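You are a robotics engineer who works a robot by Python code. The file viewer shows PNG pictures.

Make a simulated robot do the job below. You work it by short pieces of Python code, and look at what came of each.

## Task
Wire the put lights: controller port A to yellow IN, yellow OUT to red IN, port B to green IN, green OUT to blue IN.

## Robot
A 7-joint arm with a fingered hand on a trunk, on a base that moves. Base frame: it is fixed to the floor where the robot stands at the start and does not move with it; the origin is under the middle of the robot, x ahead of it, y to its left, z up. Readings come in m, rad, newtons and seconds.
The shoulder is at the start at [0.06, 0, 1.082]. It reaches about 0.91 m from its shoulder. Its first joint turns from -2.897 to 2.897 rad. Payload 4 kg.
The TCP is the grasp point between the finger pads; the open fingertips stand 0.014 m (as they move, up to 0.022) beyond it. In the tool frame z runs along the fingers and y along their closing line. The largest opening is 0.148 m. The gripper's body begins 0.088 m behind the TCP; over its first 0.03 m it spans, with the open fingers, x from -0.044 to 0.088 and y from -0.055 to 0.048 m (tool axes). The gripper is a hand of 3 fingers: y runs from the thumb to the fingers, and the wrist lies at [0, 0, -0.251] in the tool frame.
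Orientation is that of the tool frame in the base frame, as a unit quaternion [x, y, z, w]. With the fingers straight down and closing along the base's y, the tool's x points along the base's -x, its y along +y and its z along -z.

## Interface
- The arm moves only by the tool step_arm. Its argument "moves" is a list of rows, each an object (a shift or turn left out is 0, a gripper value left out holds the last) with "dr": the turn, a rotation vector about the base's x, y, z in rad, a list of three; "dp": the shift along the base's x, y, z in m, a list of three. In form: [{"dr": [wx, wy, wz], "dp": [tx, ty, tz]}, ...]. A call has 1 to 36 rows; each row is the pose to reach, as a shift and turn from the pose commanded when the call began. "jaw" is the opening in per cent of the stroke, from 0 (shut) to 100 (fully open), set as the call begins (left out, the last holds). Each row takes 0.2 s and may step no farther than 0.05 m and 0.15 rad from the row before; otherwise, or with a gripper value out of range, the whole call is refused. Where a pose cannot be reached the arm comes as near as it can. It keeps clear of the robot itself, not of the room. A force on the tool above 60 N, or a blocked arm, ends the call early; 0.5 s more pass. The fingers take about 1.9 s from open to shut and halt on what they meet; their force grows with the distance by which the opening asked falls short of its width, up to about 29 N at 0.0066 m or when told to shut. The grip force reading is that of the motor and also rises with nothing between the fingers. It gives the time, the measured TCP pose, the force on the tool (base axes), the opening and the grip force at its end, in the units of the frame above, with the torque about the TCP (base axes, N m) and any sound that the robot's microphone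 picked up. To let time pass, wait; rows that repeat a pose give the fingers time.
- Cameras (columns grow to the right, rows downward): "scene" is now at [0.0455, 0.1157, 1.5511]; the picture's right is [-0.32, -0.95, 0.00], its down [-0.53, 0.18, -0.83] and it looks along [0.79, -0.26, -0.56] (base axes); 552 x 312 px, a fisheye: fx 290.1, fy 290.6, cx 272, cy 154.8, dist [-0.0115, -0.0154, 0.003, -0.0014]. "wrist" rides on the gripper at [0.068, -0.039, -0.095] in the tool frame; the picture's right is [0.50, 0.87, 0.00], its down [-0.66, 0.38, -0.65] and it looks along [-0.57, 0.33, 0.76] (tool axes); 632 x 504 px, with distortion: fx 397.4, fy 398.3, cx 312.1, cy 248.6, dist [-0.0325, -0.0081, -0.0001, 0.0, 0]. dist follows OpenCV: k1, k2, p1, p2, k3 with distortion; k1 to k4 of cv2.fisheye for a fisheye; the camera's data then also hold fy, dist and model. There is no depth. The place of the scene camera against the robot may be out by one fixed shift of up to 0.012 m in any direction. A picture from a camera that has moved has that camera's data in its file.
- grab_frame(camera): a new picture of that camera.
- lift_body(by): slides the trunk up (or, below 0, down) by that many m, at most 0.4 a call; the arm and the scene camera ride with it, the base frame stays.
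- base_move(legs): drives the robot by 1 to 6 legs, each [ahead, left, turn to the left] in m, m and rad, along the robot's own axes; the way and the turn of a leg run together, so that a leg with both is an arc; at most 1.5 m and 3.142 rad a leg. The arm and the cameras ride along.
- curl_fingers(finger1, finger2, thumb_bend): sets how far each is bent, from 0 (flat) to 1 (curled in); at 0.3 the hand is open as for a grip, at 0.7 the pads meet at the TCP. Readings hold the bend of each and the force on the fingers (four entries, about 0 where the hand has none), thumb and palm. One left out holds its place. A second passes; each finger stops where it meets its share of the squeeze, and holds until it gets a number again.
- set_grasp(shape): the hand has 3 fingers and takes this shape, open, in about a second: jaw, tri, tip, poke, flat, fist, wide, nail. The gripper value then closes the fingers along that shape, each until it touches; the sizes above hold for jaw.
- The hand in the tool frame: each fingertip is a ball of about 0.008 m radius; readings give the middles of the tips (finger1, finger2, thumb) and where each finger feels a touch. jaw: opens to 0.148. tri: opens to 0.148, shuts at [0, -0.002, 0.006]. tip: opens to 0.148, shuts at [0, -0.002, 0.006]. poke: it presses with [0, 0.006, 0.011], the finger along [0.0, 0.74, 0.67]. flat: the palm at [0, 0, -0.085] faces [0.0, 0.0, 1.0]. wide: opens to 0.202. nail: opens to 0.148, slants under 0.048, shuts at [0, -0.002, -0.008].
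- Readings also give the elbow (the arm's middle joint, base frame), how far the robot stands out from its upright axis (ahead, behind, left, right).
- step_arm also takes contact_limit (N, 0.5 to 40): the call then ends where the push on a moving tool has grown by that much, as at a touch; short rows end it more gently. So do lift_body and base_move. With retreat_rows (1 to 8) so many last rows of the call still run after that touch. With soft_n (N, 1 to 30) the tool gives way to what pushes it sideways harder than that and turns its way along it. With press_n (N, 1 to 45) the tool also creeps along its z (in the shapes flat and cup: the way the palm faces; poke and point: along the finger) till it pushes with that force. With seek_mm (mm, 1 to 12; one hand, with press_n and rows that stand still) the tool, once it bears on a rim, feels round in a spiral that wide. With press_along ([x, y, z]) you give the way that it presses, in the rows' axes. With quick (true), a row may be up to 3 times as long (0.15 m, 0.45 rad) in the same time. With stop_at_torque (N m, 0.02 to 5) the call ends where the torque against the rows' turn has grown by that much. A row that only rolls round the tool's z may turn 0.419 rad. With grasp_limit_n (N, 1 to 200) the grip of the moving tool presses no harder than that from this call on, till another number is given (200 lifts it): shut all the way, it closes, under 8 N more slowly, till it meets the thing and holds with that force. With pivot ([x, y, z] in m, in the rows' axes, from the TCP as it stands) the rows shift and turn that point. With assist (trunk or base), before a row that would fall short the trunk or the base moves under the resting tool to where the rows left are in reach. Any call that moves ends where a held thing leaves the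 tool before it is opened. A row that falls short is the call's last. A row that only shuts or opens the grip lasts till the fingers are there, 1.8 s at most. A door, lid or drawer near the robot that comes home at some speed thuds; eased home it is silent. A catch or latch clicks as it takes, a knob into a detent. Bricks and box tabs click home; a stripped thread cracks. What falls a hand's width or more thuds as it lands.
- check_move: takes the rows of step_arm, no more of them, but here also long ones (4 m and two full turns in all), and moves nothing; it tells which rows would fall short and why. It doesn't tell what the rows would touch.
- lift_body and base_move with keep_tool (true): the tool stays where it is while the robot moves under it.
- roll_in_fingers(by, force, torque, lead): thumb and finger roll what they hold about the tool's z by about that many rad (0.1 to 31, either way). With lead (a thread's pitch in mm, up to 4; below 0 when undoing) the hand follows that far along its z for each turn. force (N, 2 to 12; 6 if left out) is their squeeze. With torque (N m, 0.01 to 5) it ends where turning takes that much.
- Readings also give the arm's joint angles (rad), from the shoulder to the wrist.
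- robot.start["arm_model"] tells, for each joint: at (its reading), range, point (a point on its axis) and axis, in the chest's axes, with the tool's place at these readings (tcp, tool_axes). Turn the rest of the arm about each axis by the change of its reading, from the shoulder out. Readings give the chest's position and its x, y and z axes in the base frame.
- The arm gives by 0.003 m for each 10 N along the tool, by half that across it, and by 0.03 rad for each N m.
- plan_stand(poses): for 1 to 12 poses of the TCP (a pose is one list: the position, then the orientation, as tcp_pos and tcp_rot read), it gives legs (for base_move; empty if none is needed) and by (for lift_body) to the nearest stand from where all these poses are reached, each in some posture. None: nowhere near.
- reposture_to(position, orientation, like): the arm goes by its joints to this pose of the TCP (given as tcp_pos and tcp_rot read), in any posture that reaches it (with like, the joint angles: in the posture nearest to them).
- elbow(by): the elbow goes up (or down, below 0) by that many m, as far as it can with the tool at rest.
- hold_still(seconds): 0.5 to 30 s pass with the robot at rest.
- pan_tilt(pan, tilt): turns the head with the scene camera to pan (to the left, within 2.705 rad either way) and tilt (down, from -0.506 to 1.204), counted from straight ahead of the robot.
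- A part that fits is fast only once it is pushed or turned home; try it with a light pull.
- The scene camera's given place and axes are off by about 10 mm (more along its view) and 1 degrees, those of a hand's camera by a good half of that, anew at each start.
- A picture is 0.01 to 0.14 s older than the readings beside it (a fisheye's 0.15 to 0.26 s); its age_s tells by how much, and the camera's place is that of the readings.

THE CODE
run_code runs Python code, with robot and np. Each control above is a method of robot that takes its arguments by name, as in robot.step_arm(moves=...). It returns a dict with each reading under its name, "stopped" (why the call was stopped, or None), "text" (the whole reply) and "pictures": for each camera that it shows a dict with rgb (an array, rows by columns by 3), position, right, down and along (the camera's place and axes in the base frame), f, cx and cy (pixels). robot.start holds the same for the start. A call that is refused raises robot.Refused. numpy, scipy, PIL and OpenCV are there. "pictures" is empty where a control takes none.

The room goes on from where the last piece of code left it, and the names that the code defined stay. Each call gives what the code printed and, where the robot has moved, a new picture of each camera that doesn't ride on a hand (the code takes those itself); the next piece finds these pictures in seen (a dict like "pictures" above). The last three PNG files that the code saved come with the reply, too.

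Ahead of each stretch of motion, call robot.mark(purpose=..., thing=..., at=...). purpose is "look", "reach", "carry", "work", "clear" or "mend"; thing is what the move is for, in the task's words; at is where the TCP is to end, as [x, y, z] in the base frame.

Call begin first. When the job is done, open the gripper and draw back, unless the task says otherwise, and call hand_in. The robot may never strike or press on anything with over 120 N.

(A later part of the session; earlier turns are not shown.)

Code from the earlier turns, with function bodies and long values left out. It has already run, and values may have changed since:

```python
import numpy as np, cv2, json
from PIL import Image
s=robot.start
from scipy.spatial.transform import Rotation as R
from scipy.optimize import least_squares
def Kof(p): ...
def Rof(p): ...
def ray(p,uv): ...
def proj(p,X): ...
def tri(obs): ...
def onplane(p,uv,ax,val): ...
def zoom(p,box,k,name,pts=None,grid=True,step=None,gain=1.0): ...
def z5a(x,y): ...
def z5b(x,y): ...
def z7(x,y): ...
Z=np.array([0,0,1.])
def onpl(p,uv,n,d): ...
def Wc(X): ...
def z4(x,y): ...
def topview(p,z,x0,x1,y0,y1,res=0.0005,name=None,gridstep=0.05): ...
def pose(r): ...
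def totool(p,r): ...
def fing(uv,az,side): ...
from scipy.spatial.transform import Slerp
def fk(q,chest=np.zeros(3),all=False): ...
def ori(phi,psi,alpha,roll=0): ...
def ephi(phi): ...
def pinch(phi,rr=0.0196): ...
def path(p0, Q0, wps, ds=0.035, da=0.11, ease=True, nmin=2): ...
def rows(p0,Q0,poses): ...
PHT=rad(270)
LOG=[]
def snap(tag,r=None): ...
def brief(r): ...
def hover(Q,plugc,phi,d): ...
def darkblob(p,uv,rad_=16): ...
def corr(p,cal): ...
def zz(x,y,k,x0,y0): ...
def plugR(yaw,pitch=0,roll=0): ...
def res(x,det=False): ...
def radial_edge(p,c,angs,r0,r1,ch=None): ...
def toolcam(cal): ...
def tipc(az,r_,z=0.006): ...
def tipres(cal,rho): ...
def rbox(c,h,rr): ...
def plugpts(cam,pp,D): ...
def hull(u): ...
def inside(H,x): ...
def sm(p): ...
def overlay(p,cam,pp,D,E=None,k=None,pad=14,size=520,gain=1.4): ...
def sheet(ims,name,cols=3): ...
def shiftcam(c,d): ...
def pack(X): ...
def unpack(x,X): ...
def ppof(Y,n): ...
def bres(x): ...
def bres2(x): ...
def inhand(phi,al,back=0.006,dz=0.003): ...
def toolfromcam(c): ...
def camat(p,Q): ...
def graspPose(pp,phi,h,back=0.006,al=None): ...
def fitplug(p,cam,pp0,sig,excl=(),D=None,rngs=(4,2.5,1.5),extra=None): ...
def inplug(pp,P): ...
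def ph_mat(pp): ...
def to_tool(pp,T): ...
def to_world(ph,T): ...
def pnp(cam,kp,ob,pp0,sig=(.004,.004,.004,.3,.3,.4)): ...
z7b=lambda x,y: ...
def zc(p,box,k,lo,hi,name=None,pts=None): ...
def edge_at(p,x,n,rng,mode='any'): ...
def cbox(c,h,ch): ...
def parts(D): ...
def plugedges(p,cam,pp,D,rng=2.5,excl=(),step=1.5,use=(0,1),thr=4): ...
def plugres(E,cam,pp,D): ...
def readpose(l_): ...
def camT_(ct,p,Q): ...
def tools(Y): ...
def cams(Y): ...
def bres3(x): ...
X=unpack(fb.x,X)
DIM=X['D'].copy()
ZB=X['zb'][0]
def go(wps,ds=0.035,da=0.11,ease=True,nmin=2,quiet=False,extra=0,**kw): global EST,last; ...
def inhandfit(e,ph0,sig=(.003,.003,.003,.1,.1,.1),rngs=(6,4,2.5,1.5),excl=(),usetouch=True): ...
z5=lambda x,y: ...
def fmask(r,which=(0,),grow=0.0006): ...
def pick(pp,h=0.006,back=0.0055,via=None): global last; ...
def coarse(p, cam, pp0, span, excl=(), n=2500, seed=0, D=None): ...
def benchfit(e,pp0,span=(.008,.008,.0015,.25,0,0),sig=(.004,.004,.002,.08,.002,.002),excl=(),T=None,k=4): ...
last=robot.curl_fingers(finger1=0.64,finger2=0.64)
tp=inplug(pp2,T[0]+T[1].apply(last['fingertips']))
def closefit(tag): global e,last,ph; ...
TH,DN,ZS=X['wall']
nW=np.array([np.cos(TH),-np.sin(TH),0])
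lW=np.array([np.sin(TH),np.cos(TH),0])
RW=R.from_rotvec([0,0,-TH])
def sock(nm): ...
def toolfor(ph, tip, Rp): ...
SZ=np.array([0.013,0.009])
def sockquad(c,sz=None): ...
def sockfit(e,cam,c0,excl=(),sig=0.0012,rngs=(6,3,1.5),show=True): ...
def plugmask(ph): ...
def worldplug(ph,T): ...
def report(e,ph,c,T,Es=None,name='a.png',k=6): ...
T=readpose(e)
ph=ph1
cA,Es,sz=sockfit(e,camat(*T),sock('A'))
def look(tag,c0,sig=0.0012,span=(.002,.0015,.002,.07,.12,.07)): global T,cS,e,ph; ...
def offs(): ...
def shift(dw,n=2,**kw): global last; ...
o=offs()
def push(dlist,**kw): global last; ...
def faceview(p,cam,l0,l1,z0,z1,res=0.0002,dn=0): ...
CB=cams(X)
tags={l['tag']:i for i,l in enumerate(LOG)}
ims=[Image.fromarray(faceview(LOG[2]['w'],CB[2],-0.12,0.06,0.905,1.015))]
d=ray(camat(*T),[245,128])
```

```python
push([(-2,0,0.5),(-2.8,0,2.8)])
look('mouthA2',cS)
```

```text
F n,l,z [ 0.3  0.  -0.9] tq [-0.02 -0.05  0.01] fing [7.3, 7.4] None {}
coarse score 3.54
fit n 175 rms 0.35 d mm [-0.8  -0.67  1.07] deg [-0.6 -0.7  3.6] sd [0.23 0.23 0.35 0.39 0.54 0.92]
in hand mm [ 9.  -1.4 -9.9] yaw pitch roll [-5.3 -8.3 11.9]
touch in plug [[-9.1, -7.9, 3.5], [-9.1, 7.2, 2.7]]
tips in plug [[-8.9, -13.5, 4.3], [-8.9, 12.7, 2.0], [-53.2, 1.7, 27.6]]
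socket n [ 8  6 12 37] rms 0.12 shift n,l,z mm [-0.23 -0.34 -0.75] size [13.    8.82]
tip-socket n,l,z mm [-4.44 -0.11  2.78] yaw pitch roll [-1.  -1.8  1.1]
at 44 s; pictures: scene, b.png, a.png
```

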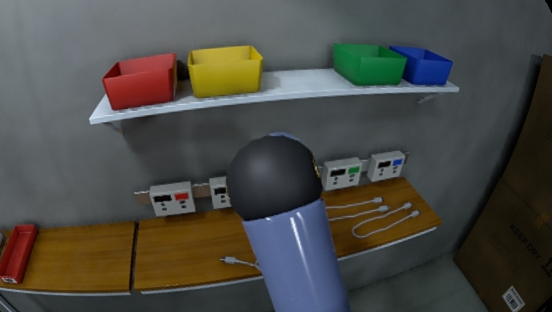

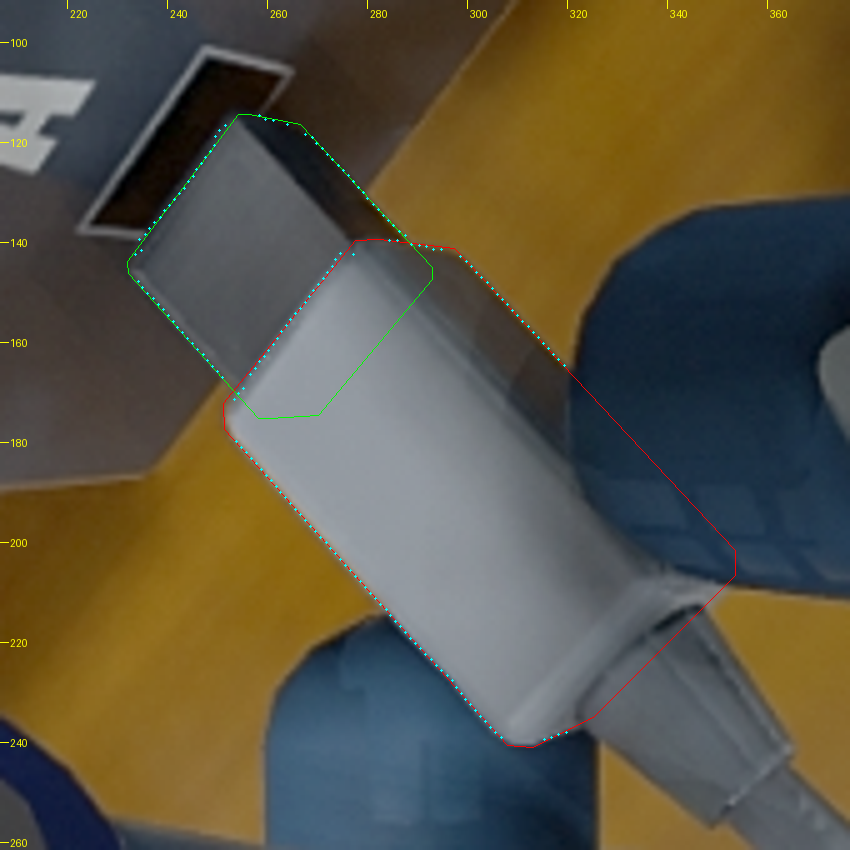

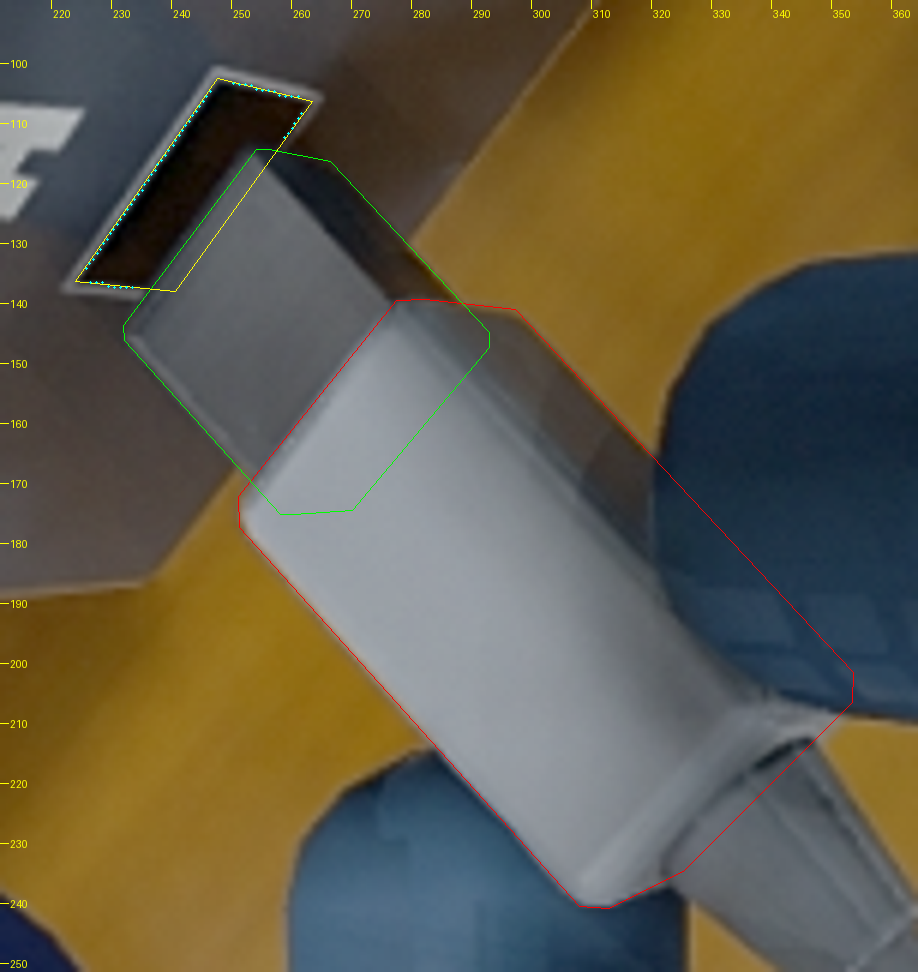

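```python
push([(1.2,-0.7,-0.3),(2.5,-0.7,-0.3),(4,-0.7,-0.3),(5.5,-0.7,-0.3),(7,-0.7,-0.3),(8.5,-0.7,-0.3)],contact_limit=3)
look('inA2',cS)
```

```text
F n,l,z [-0.7 -0.  -0.6] tq [-0.03 -0.    0.01] fing [7.7, 7.7] stopped in row 6: the force on the tool changed by as much as was asked; the commanded pose now lies on the row's line, as far along as the tool got {}
coarse score 2.86
fit n 164 rms 0.39 d mm [-1.67 -1.17  2.08] deg [-0.7  2.2  4.7] sd [0.23 0.22 0.35 0.46 0.66 0.88]
in hand mm [  8.3  -1.5 -10.1] yaw pitch roll [-6.2 -8.7 13.5]
touch in plug [[-8.4, -7.8, 4.0], [-8.5, 6.2, 2.0]]
tips in plug [[-8.2, -13.3, 4.2], [-8.4, 12.7, 1.8], [-52.4, 1.9, 28.0]]
Traceback (most recent call last):
  File "code53", line 3, in <module>
    look('inA2',cS)
    ~~~~^^^^^^^^^^^
  File "code48", line 9, in look
    cS,Es,sz=sockfit(e,camat(*T),c0,excl=plugmask(ph),sig=sig); report(e,ph,cS,T,Es)
             ~~~~~~~^^^^^^^^^^^^^^^^^^^^^^^^^^^^^^^^^^^^^^^^^^
  File "code47", line 24, in sockfit
    f=least_squares(rs,np.r_[c,SZ],loss='soft_l1',x_scale=0.001); c=f.x[:3]
  File "code47", line 22, in rs
    u=proj(cam,sockquad(x[:3],x[3:5])); i=E[:,0].astype(int); A=u[i];d=u[(i+1)%4]-A;q=E[:,1:3]-A
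                                          ~^^^^^
IndexError: too many indices for array: array is 1-dimensional, but 2 were indexed
at 45 s; pictures: scene, b.png
```

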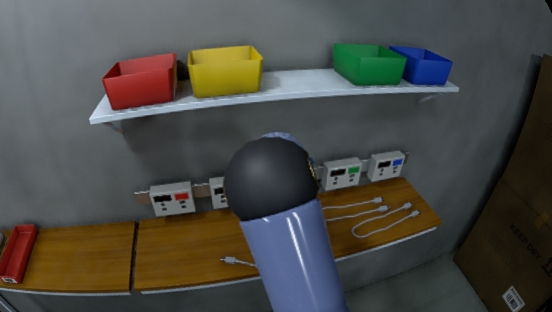

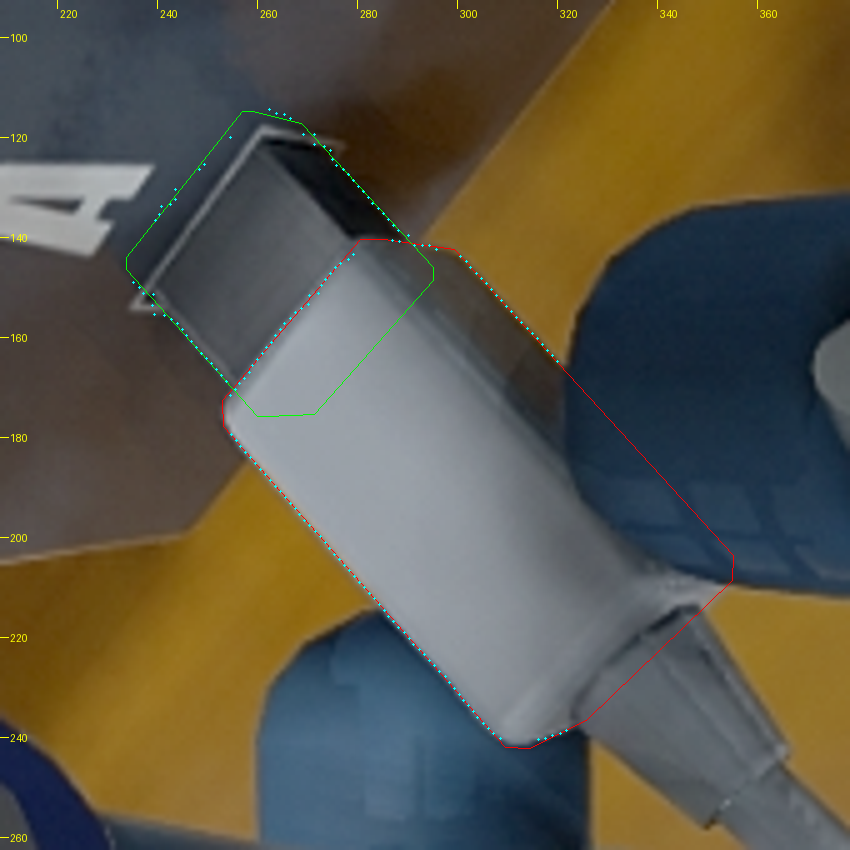

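```python
cam=camat(*T); ob=np.array([zz(261,124,5,209,93),zz(346,145,5,209,93),zz(129,308,5,209,93)])
def rimfit(cam,ob,idx,c0):
    f=least_squares(lambda x: np.r_[(proj(cam,sockquad(x,SZ+0.0012)[idx])-ob).ravel()/0.5,(x-c0)/0.0008],c0,x_scale=0.001); print(np.round(f.fun,1)); return f.x
cS=rimfit(cam,ob,[3,2,0],cS); print('offset',offs()*1e3)
push([(1.5*i,0,0) for i in range(1,9)],contact_limit=8)
e=snap('inA3'); T=readpose(e); zoom(e['w'],(200,90,380,270),6,'a.png',gain=1.5); print(last['fingertips'],last.get('touch'))
```

```text
[ 0.3  0.7  0.2 -1.  -0.2  0.3  1.   0.6  0.5]
offset [ 1.3929 -1.2318  3.0274]
F n,l,z [-4.3  0.9  0.1] tq [ 0.02 -0.01 -0.01] fing [6.8, 7.5] stopped in row 8: the force on the tool changed by as much as was asked; the commanded pose now lies on the row's line, as far along as the tool got {}
[[0.0142, 0.0099, 0.0063], [-0.0126, 0.0058, 0.0044], [0.0001, 0.0285, -0.0395]] [[0.0085, 0.0083, 0.0064], [-0.0061, 0.0065, 0.0062], None]
at 48 s; pictures: scene, a.png
```

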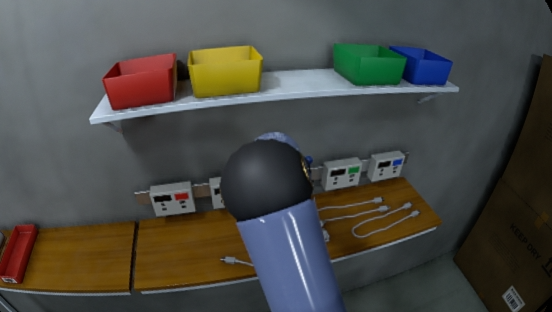

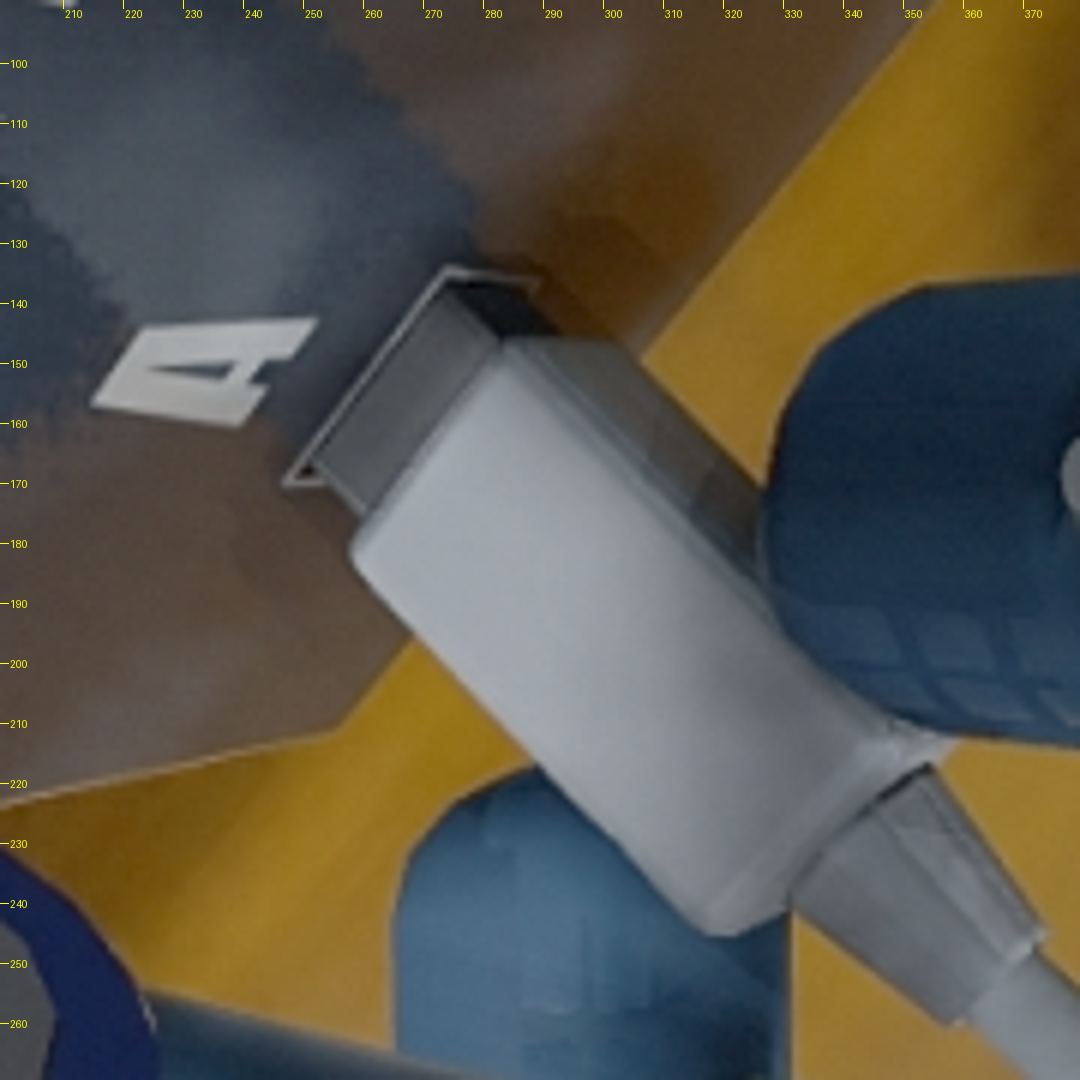

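```python
push([(1.5*i,0,0) for i in range(1,9)],contact_limit=9)
print(last['text'])
e=snap('inA4'); T=readpose(e); zoom(e['w'],(200,90,380,270),6,'a.png',gain=1.5)
```

```text
F n,l,z [-10.7   1.   -0.2] tq [-0.    0.08 -0.01] fing [8.0, 8.9] None {'heard': 'snap'}
clock: 49.8
tcp_pos: [0.6702, -0.1211, 0.9544]
tcp_rot: [0.693, -0.65, 0.27, -0.154]
wrist_force: [-10.6, 1.7, -0.2]
wrist_torque: [0.0, 0.08, -0.01]
finger_gap: 0.0351
finger_force: 8.5
shape: fingers
bend: [0.65, 0.67, 1.0]
finger forces: [8.0, 8.9, 0.0, 0.0, 0.1, 0.0]
fingertips: [[0.0129, 0.0107, 0.0061], [-0.0106, 0.0062, 0.005], [-0.0001, 0.0282, -0.0376]]
touch: [[0.0073, 0.0095, 0.0057], [-0.0072, 0.0077, 0.0052], -]
joint angles: [-0.316, 0.672, -0.682, 1.74, 1.107, 0.374, 2.0]
elbow: [0.2901, 0.0495, 1.3308]
joints allow a turn about the tool's z of: [1.047, -6.283]
trunk travel left (down, up): [-0.517, 0.073]
robot x, y, heading: [0.0037, 0.0043, -0.007]
stands out: [0.682, 0.285, 0.315, 0.261]
chest position: [0.0002, 0.0006, 1.0817]
chest axes: [[1.0, -0.0001, 0.0009], [0.0001, 1.0, -0.0002], [-0.0009, 0.0002, 1.0]]
head pan, tilt: [-0.323, 0.59]
heard: snap
at 50 s; pictures: scene, a.png
```

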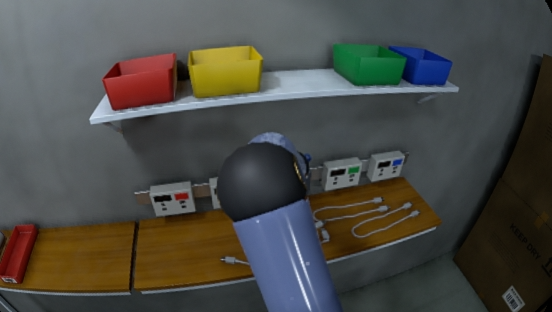

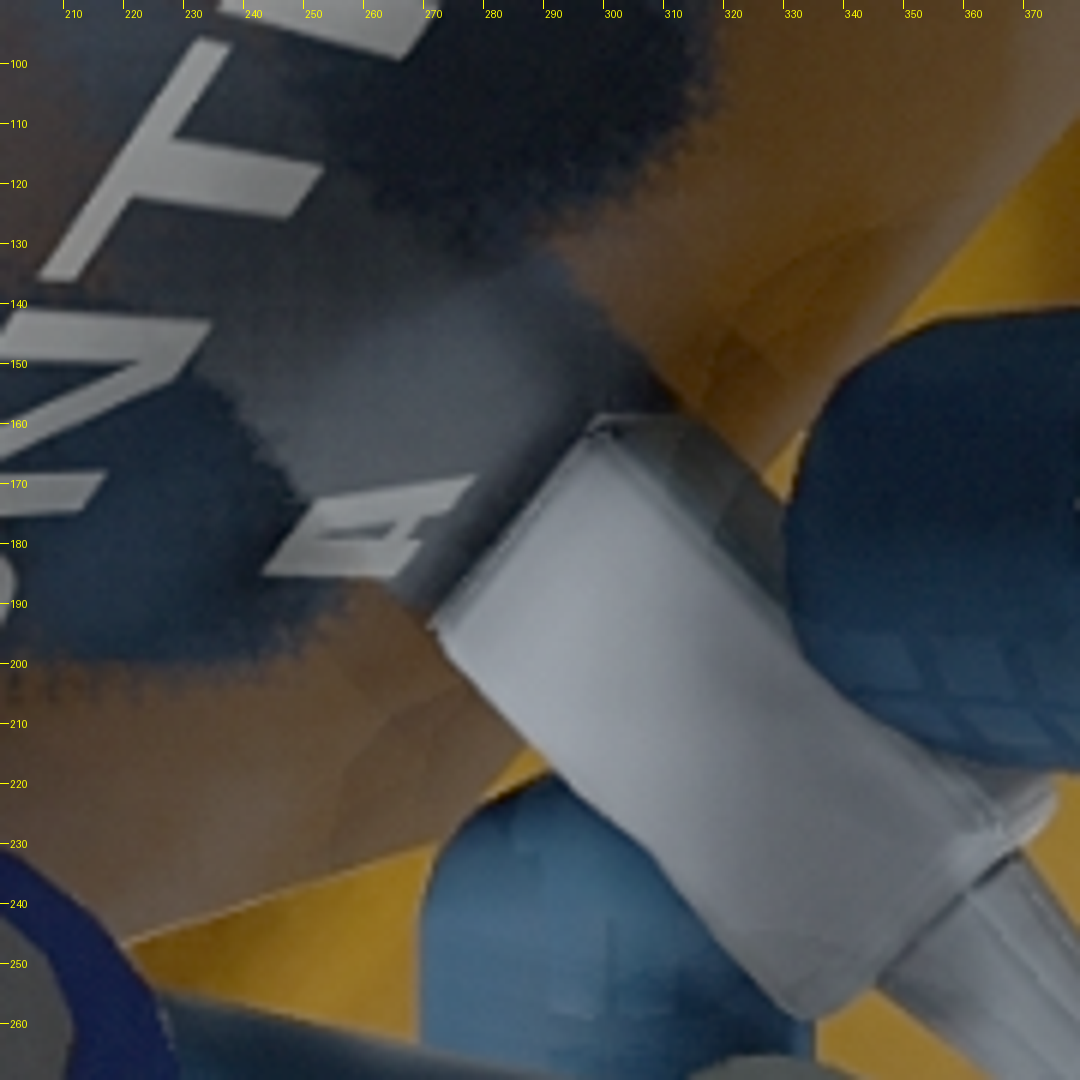

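```python
push([(-3,0,0),(-6,0,0),(-8,0,0)])
e=snap('pullA'); T=readpose(e); print(T[0]); zoom(e['w'],(200,90,380,270),6,'a.png',gain=1.5)
```

```text
F n,l,z [ 0.9  0.1 -2.3] tq [0.02 0.   0.  ] fing [6.3, 7.0] None {}
[ 0.6677 -0.1212  0.9531]
at 51 s; pictures: scene, a.png
```

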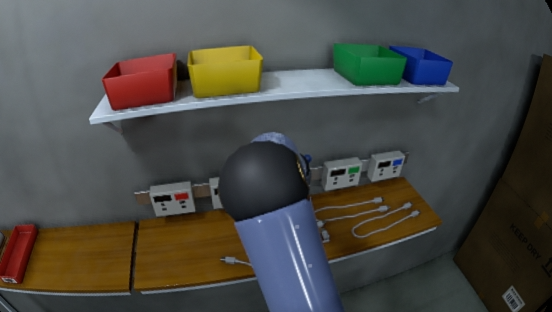

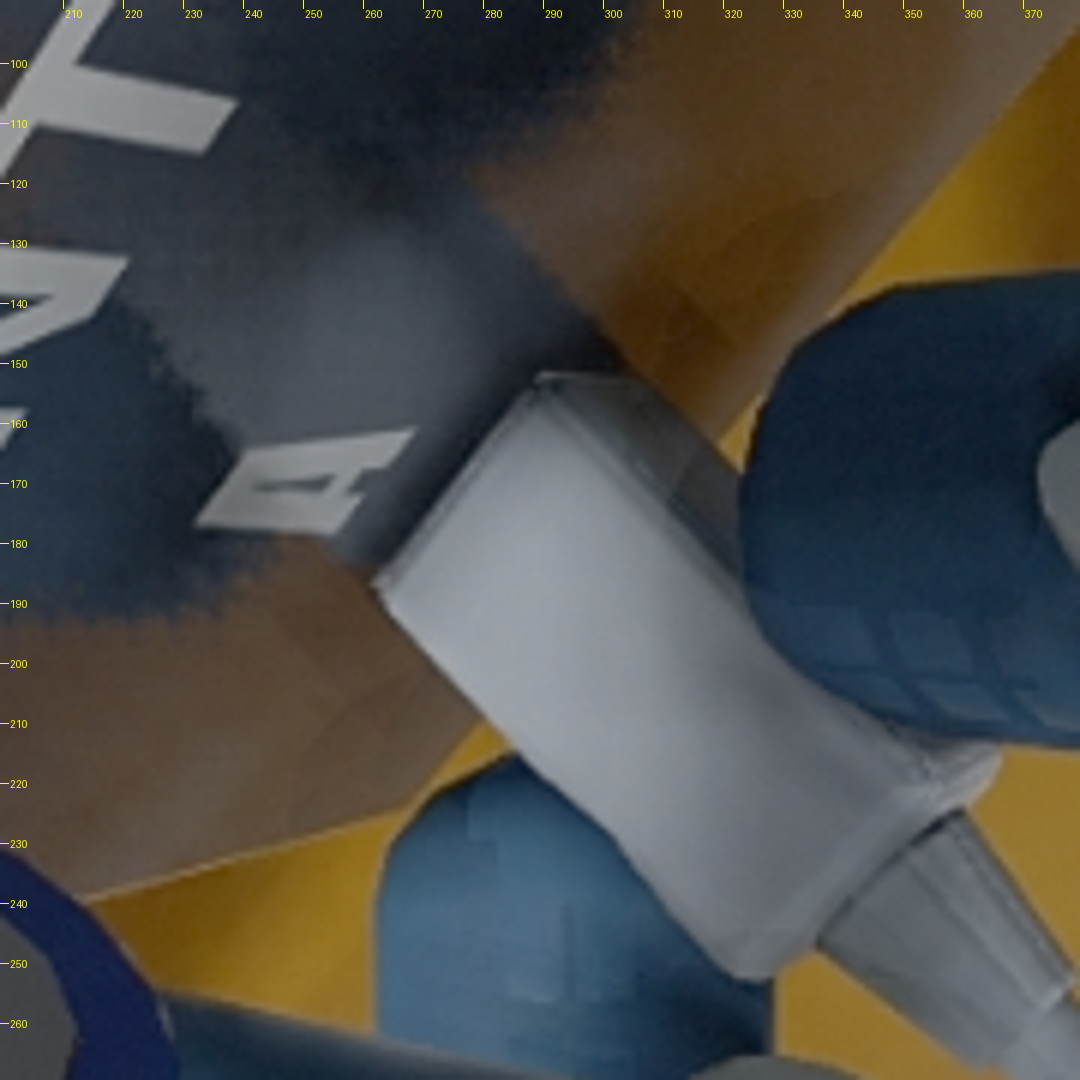

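```python
robot.mark(purpose='clear',thing='cable plug in controller port A',at=[float(v) for v in T[0]-nW*0.03+Z*0.035])
last=robot.curl_fingers(finger1=0.63,finger2=0.63); print(last['fingertips'],last['finger forces'],last['wrist_force'])
e=snap('relA'); EST=readpose(e); im0=zoom(e['w'],(200,90,380,270),4,None,gain=1.5)
go([(EST[0]-nW*0.012+Z*0.016,EST[1]),(EST[0]-nW*0.035+Z*0.036,EST[1])],ds=0.014,quiet=True)
e=snap('offA'); EST=readpose(e); zoom(e['w'],(0,0,632,504),2,'a.png',step=50,gain=1.3); im0.save('b.png')
```

```text
[[0.0181, 0.0097, 0.0061], [-0.0186, 0.0108, 0.0063], [0.0003, 0.0274, -0.0393]] [0.1, 0.0, 0.0, 0.0, 0.0, 0.0] [0.1, 0.1, -0.4]
rows 5 read-target mm [-0.7  1.5 -0.5] deg [ 0.04  0.05 -0.04]
at 53 s; pictures: scene, a.png, b.png
```

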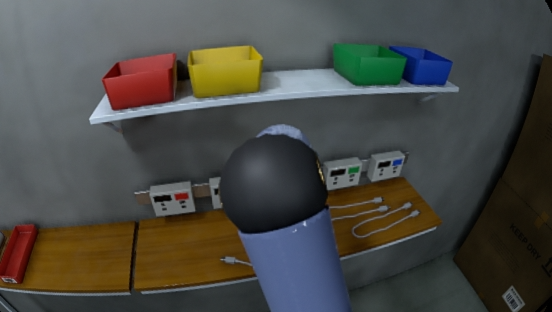

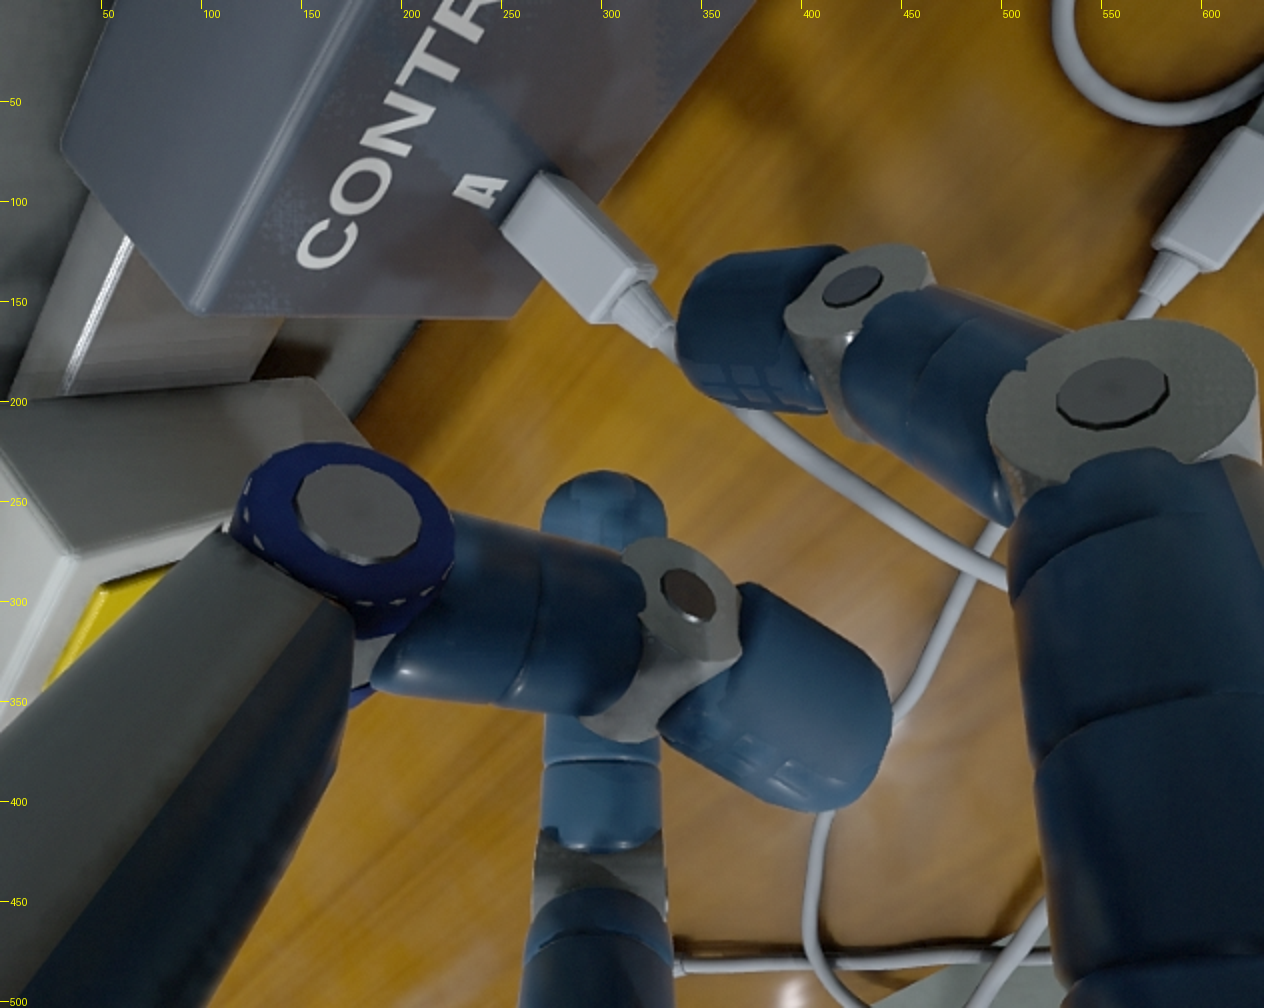

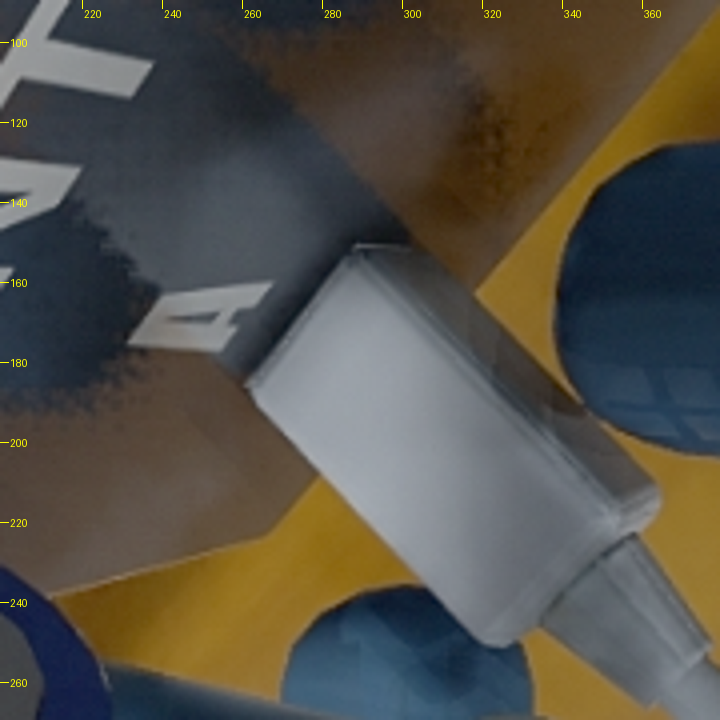

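```python
ims=[]
for t in ('relA','offA'):
    l_=LOG[[i for i,l in enumerate(LOG) if l['tag']==t][0]]; T_=readpose(l_); cam=camat(*T_)
    p0=np.r_[cA-nW*(DIM[0]/2+0.001),-TH,0,0]
    p1=p0.copy()
    for rg in (5,3,2,1.5):
        E=plugedges(l_['w'],cam,p1,DIM,rng=rg,excl=fmask(l_['r']),use=(0,))
        p1=least_squares(lambda x: np.r_[plugres(E,cam,x,DIM)/0.8,(x-p0)/[.005,.005,.005,.1,.1,.1]],p1,loss='soft_l1',x_scale=[.001]*3+[.02]*3).x
    front=p1[:3]+plugR(*p1[3:]).apply([DIM[0]/2,0,0])
    print(t,'front-socket',RW.inv().apply(front-cA)*1e3,np.degrees(p1[3:]-p0[3:]),len(E),np.std(plugres(E,cam,p1,DIM)),'ray',RW.inv().apply((front-cam['position'])/np.linalg.norm(front-cam['position'])))
    ims.append(overlay(l_['w'],cam,p1,DIM,E,k=5))
    ims.append(Image.fromarray(faceview(l_['w'],cam,-0.12,-0.04,0.905,1.015)))
sheet(ims,'a.png',2)
```

```text
relA front-socket [-0.8836 -0.5747  1.2024] [1.3269 0.9509 2.7531] 119 0.2782613493435725 ray [ 0.3311  0.3315 -0.8835]
offA front-socket [0.2549 0.3159 1.4675] [ 0.9444 -0.0899  1.1074] 111 0.20937951008072092 ray [ 0.4591  0.238  -0.8559]
at 53 s; pictures: a.png
```

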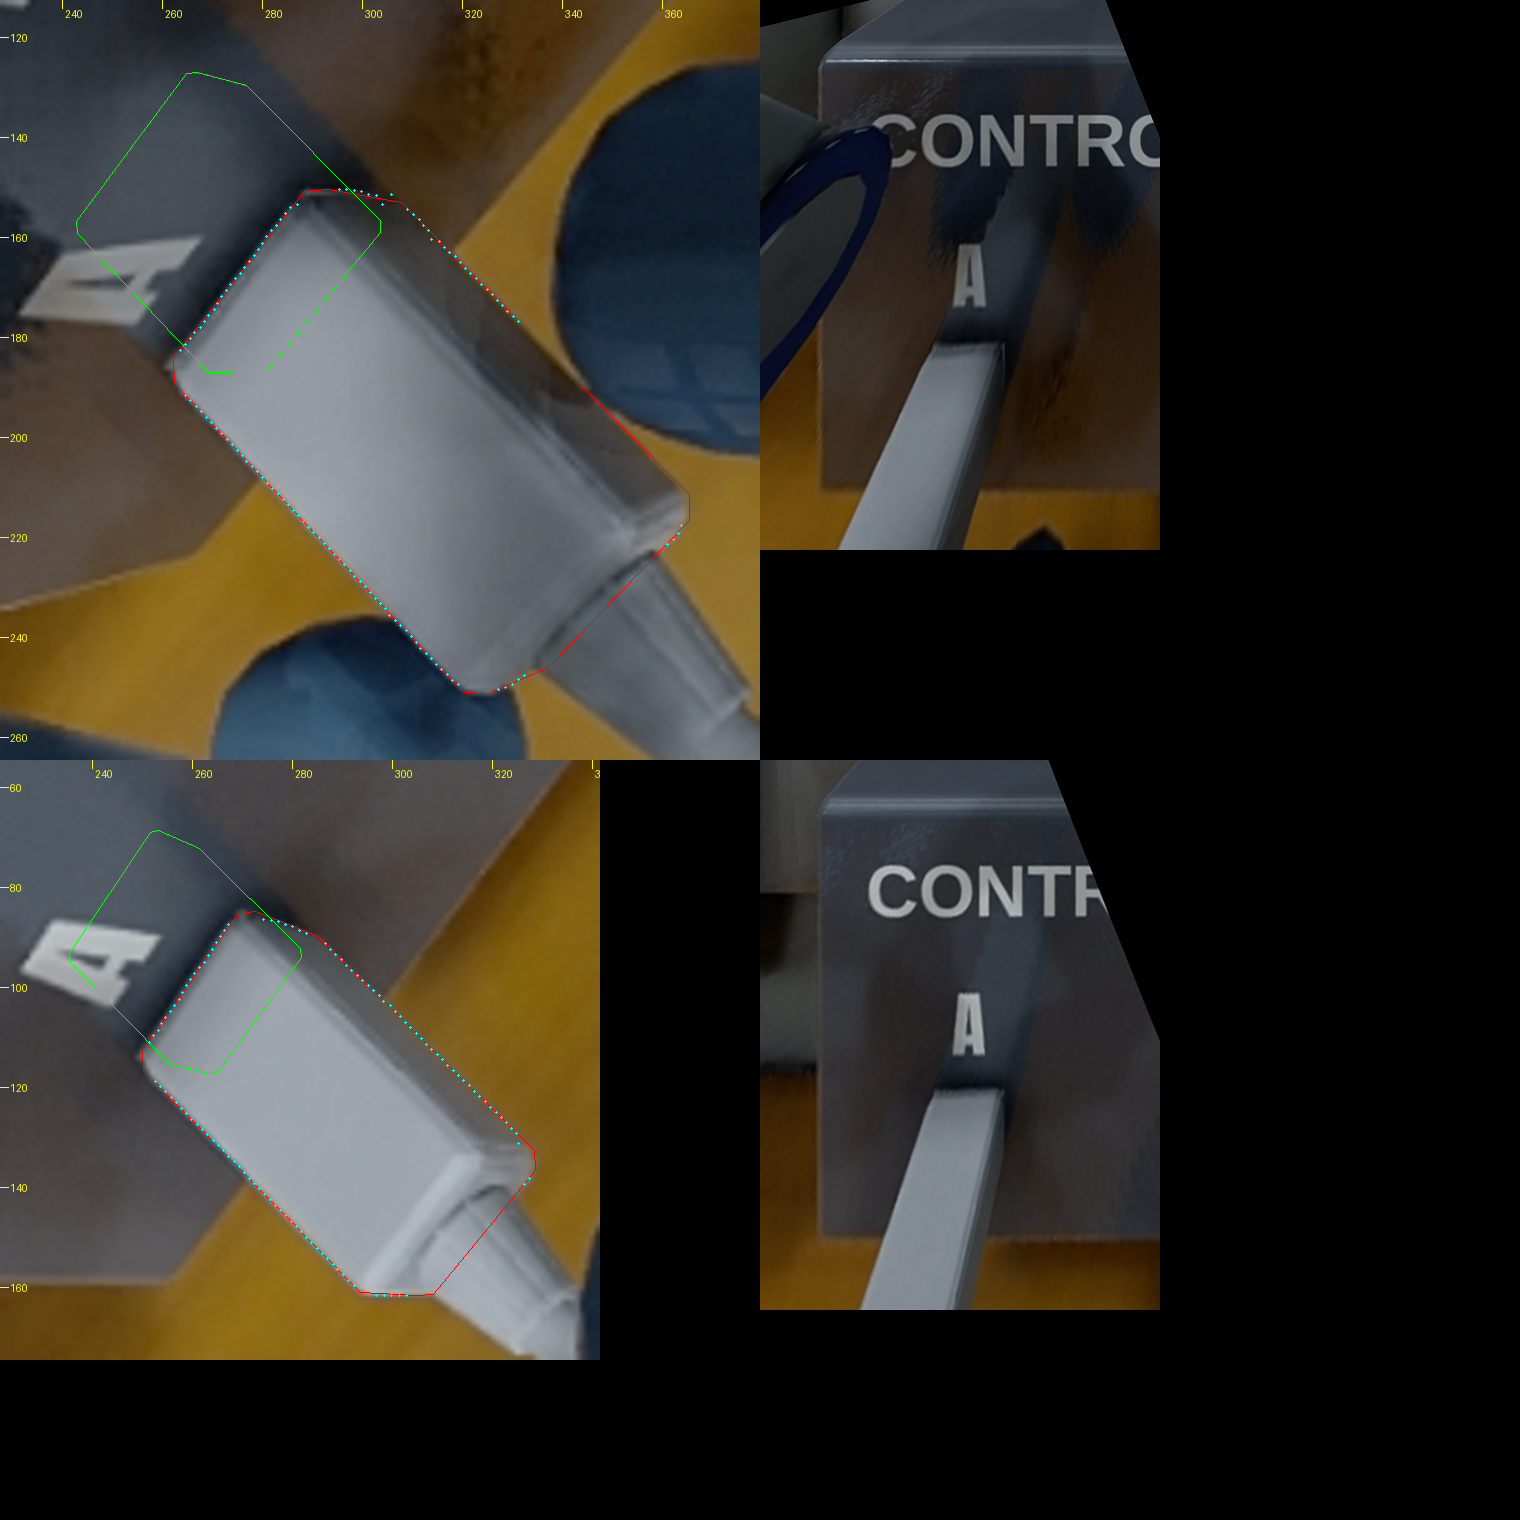

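```python
pp=ppof(X,'1n')
def gp(pp,h,back=0.0052): return graspPose(np.r_[pp[:4],0,0],PHT,ZB+h,back=back)
pc,Qc=gp(pp,0.027); Qh=Slerp([0,1],R.concatenate([EST[1],Qc]))
robot.mark(purpose='reach',thing='cable plug for yellow IN',at=[float(v) for v in gp(pp,0.009)[0]])
go([(np.array([0.585,-0.03,0.985]),Qh(0.5)),(pc+[0,-0.005,0.03],Qh(0.97)),(pc,Qc)],ds=0.03,da=0.1,quiet=True); print(last['joint angles'])
e=snap('over1n'); T=readpose(e); print(T[0]-EST[0])
pp,im=benchfit(e,pp); im.save('a.png'); zoom(e['w'],(0,0,632,504),2,'b.png',step=50,gain=1.3)
print('tips',inplug(pp,T[0]+T[1].apply(last['fingertips']))*1e3)
```

```text
rows 15 read-target mm [-1.4 -0.  -0.4] deg [-0.06 -0.02  0.29] 
[-0.016, 0.59, -0.257, 2.058, 1.374, 0.876, 0.712]
[-0.0017  0.0005 -0.0002]
coarse score 3.17
fit n 128 rms 0.35 d mm [-0.14 -0.13  0.28] deg [-0.4  0.1  0. ] sd [0.13 0.31 0.43 0.22 0.13 0.11]
plug [0.534  0.0763 0.8665] [65.5  0.1  0. ]
tips [[ -6.8332 -16.8444  19.6841]
 [ -6.5428  19.4718  18.962 ]
 [-49.3095   3.2926  39.3635]]
at 57 s; pictures: scene, a.png, b.png
```

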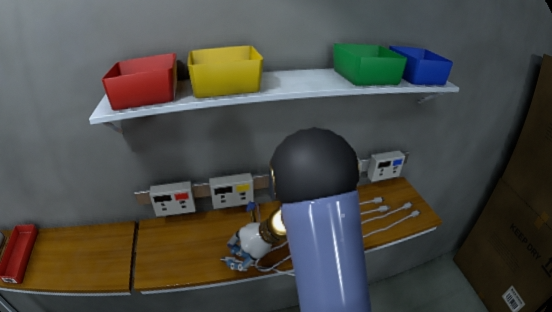

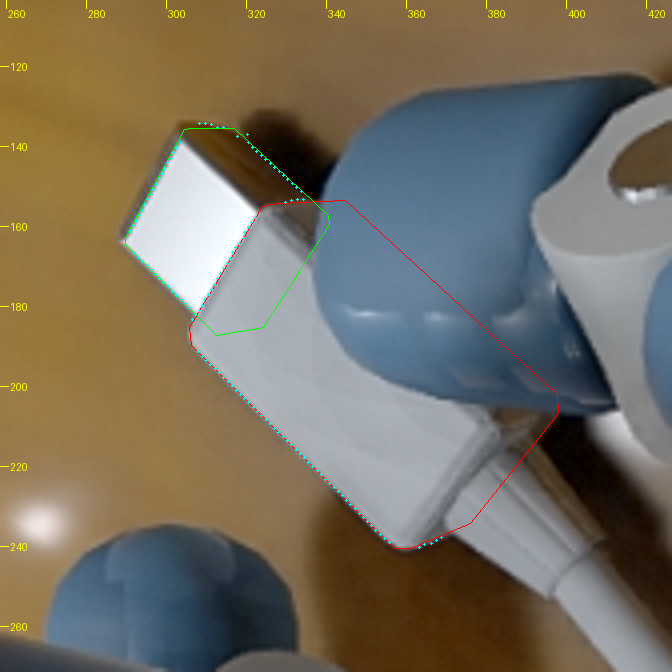

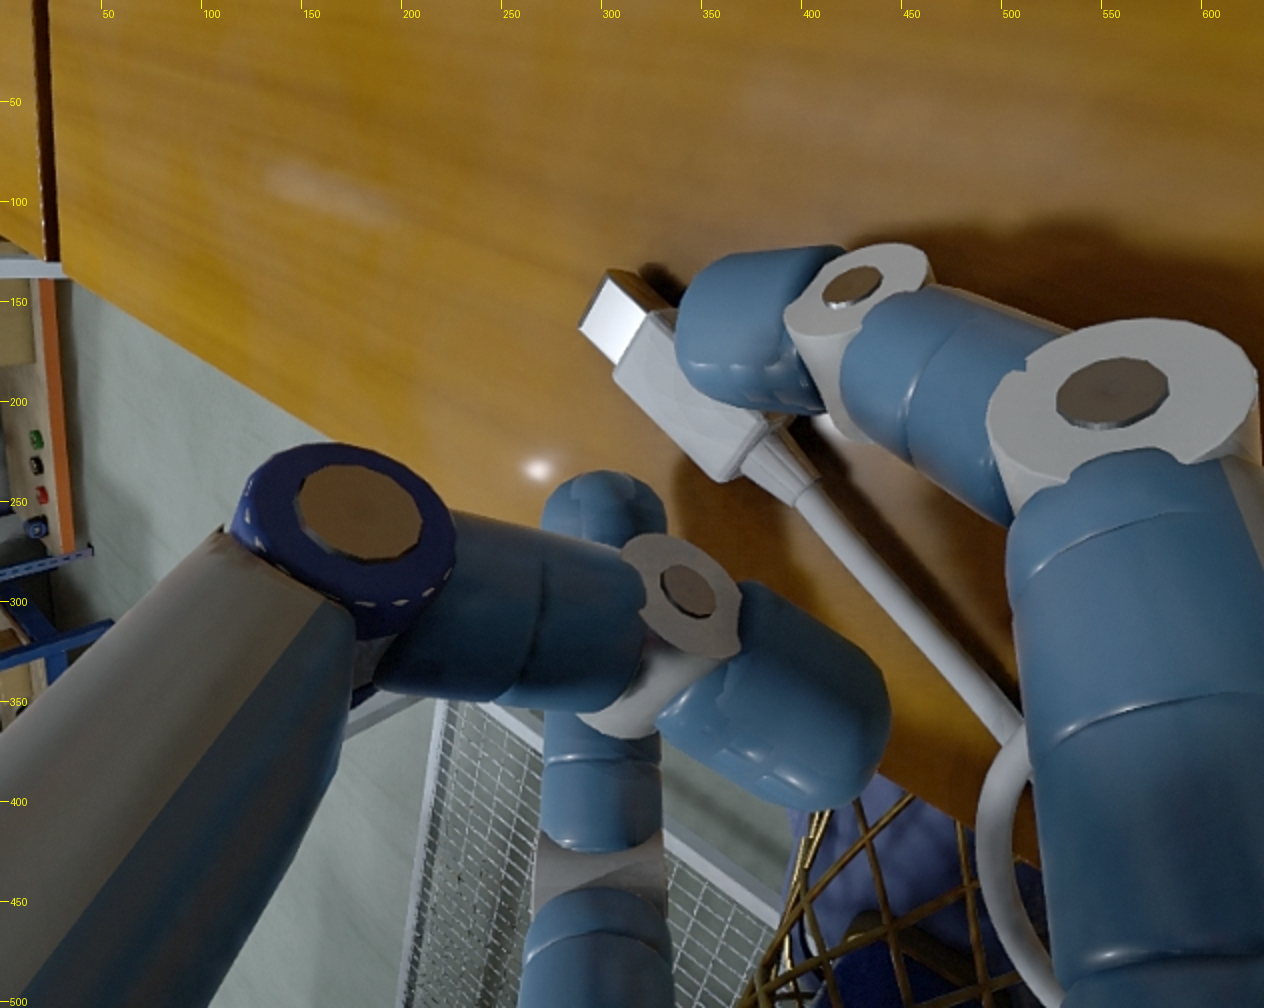

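```python
zoom(e['s'],(200,200,330,300),8,'c.png',gain=1.3)
def descend(tag):
    global EST,e,T,pp,tp
    EST=T; pc,Qc=gp(pp,0.003); z0=EST[0][2]; pa=pc.copy(); pa[2]=min(z0-0.002,pc[2]+0.018)
    go([(pa,Qc),(pc,Qc)],ds=0.003,da=0.05,ease=False,contact_limit=5,quiet=True); print(last['wrist_force'],last['finger forces'])
    e=snap(tag); T=readpose(e); pp,im1=benchfit(e,pp,span=(.004,.004,.0015,.1,0,0))
    tp=inplug(pp,T[0]+T[1].apply(last['fingertips'])); print('tips',np.round(tp*1e3,1).tolist()); im1.save('b.png')
    return abs(tp[:2,1].mean())<0.0012 and -0.0115<tp[:2,0].mean()<-0.006 and last['wrist_force'][2]>2.5 and tp[:2,2].max()<0.0045
if descend('touch1n'): closefit('pinch1n')
```

```text
rows 9 read-target mm [ 2.3 -2.   7.7] deg [-0.02 -0.04 -0.  ] stopped in row 9: the force on the tool changed by as much as was aske
[0.8, 1.1, 6.2] [3.3, 3.2, 0.1, 0.0, 0.1, 0.0]
coarse score 3.54
fit n 168 rms 0.32 d mm [ 0.3  -0.65  0.7 ] deg [ 1.1  0.  -0. ] sd [0.09 0.18 0.22 0.2  0.12 0.11]
plug [0.5353 0.0746 0.8671] [65.6  0.  -0. ]
tips [[-9.5, -17.6, 2.9], [-9.7, 16.3, 2.8], [-51.9, -0.3, 23.4]]
[-1.0, -0.3, 0.5] [5.5, 5.5, 0.0, 0.0, 0.0, 0.0] [[0.0132, 0.0051, 0.0045], [-0.013, 0.0057, 0.0045], [-0.0006, 0.0284, -0.0399]] [[0.0072, 0.0049, 0.0049], [-0.0081, 0.0052, 0.0059], None]
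coarse score 3.38
fit n 160 rms 0.4 d mm [ 0.2   0.29 -0.57] deg [0.5 0.3 1.7] sd [0.21 0.23 0.32 0.37 0.43 0.96]
in hand mm [  9.4  -0.7 -10.3] yaw pitch roll [-1.   0.7  0.6]
touch in plug [[-9.6, -6.7, 3.3], [-9.4, 8.6, 2.2]]
tips in plug [[-9.9, -12.7, 3.5], [-10.8, 13.5, 2.8], [-57.7, 0.5, 19.4]]
at 60 s; pictures: scene, c.png, b.png, a.png
```

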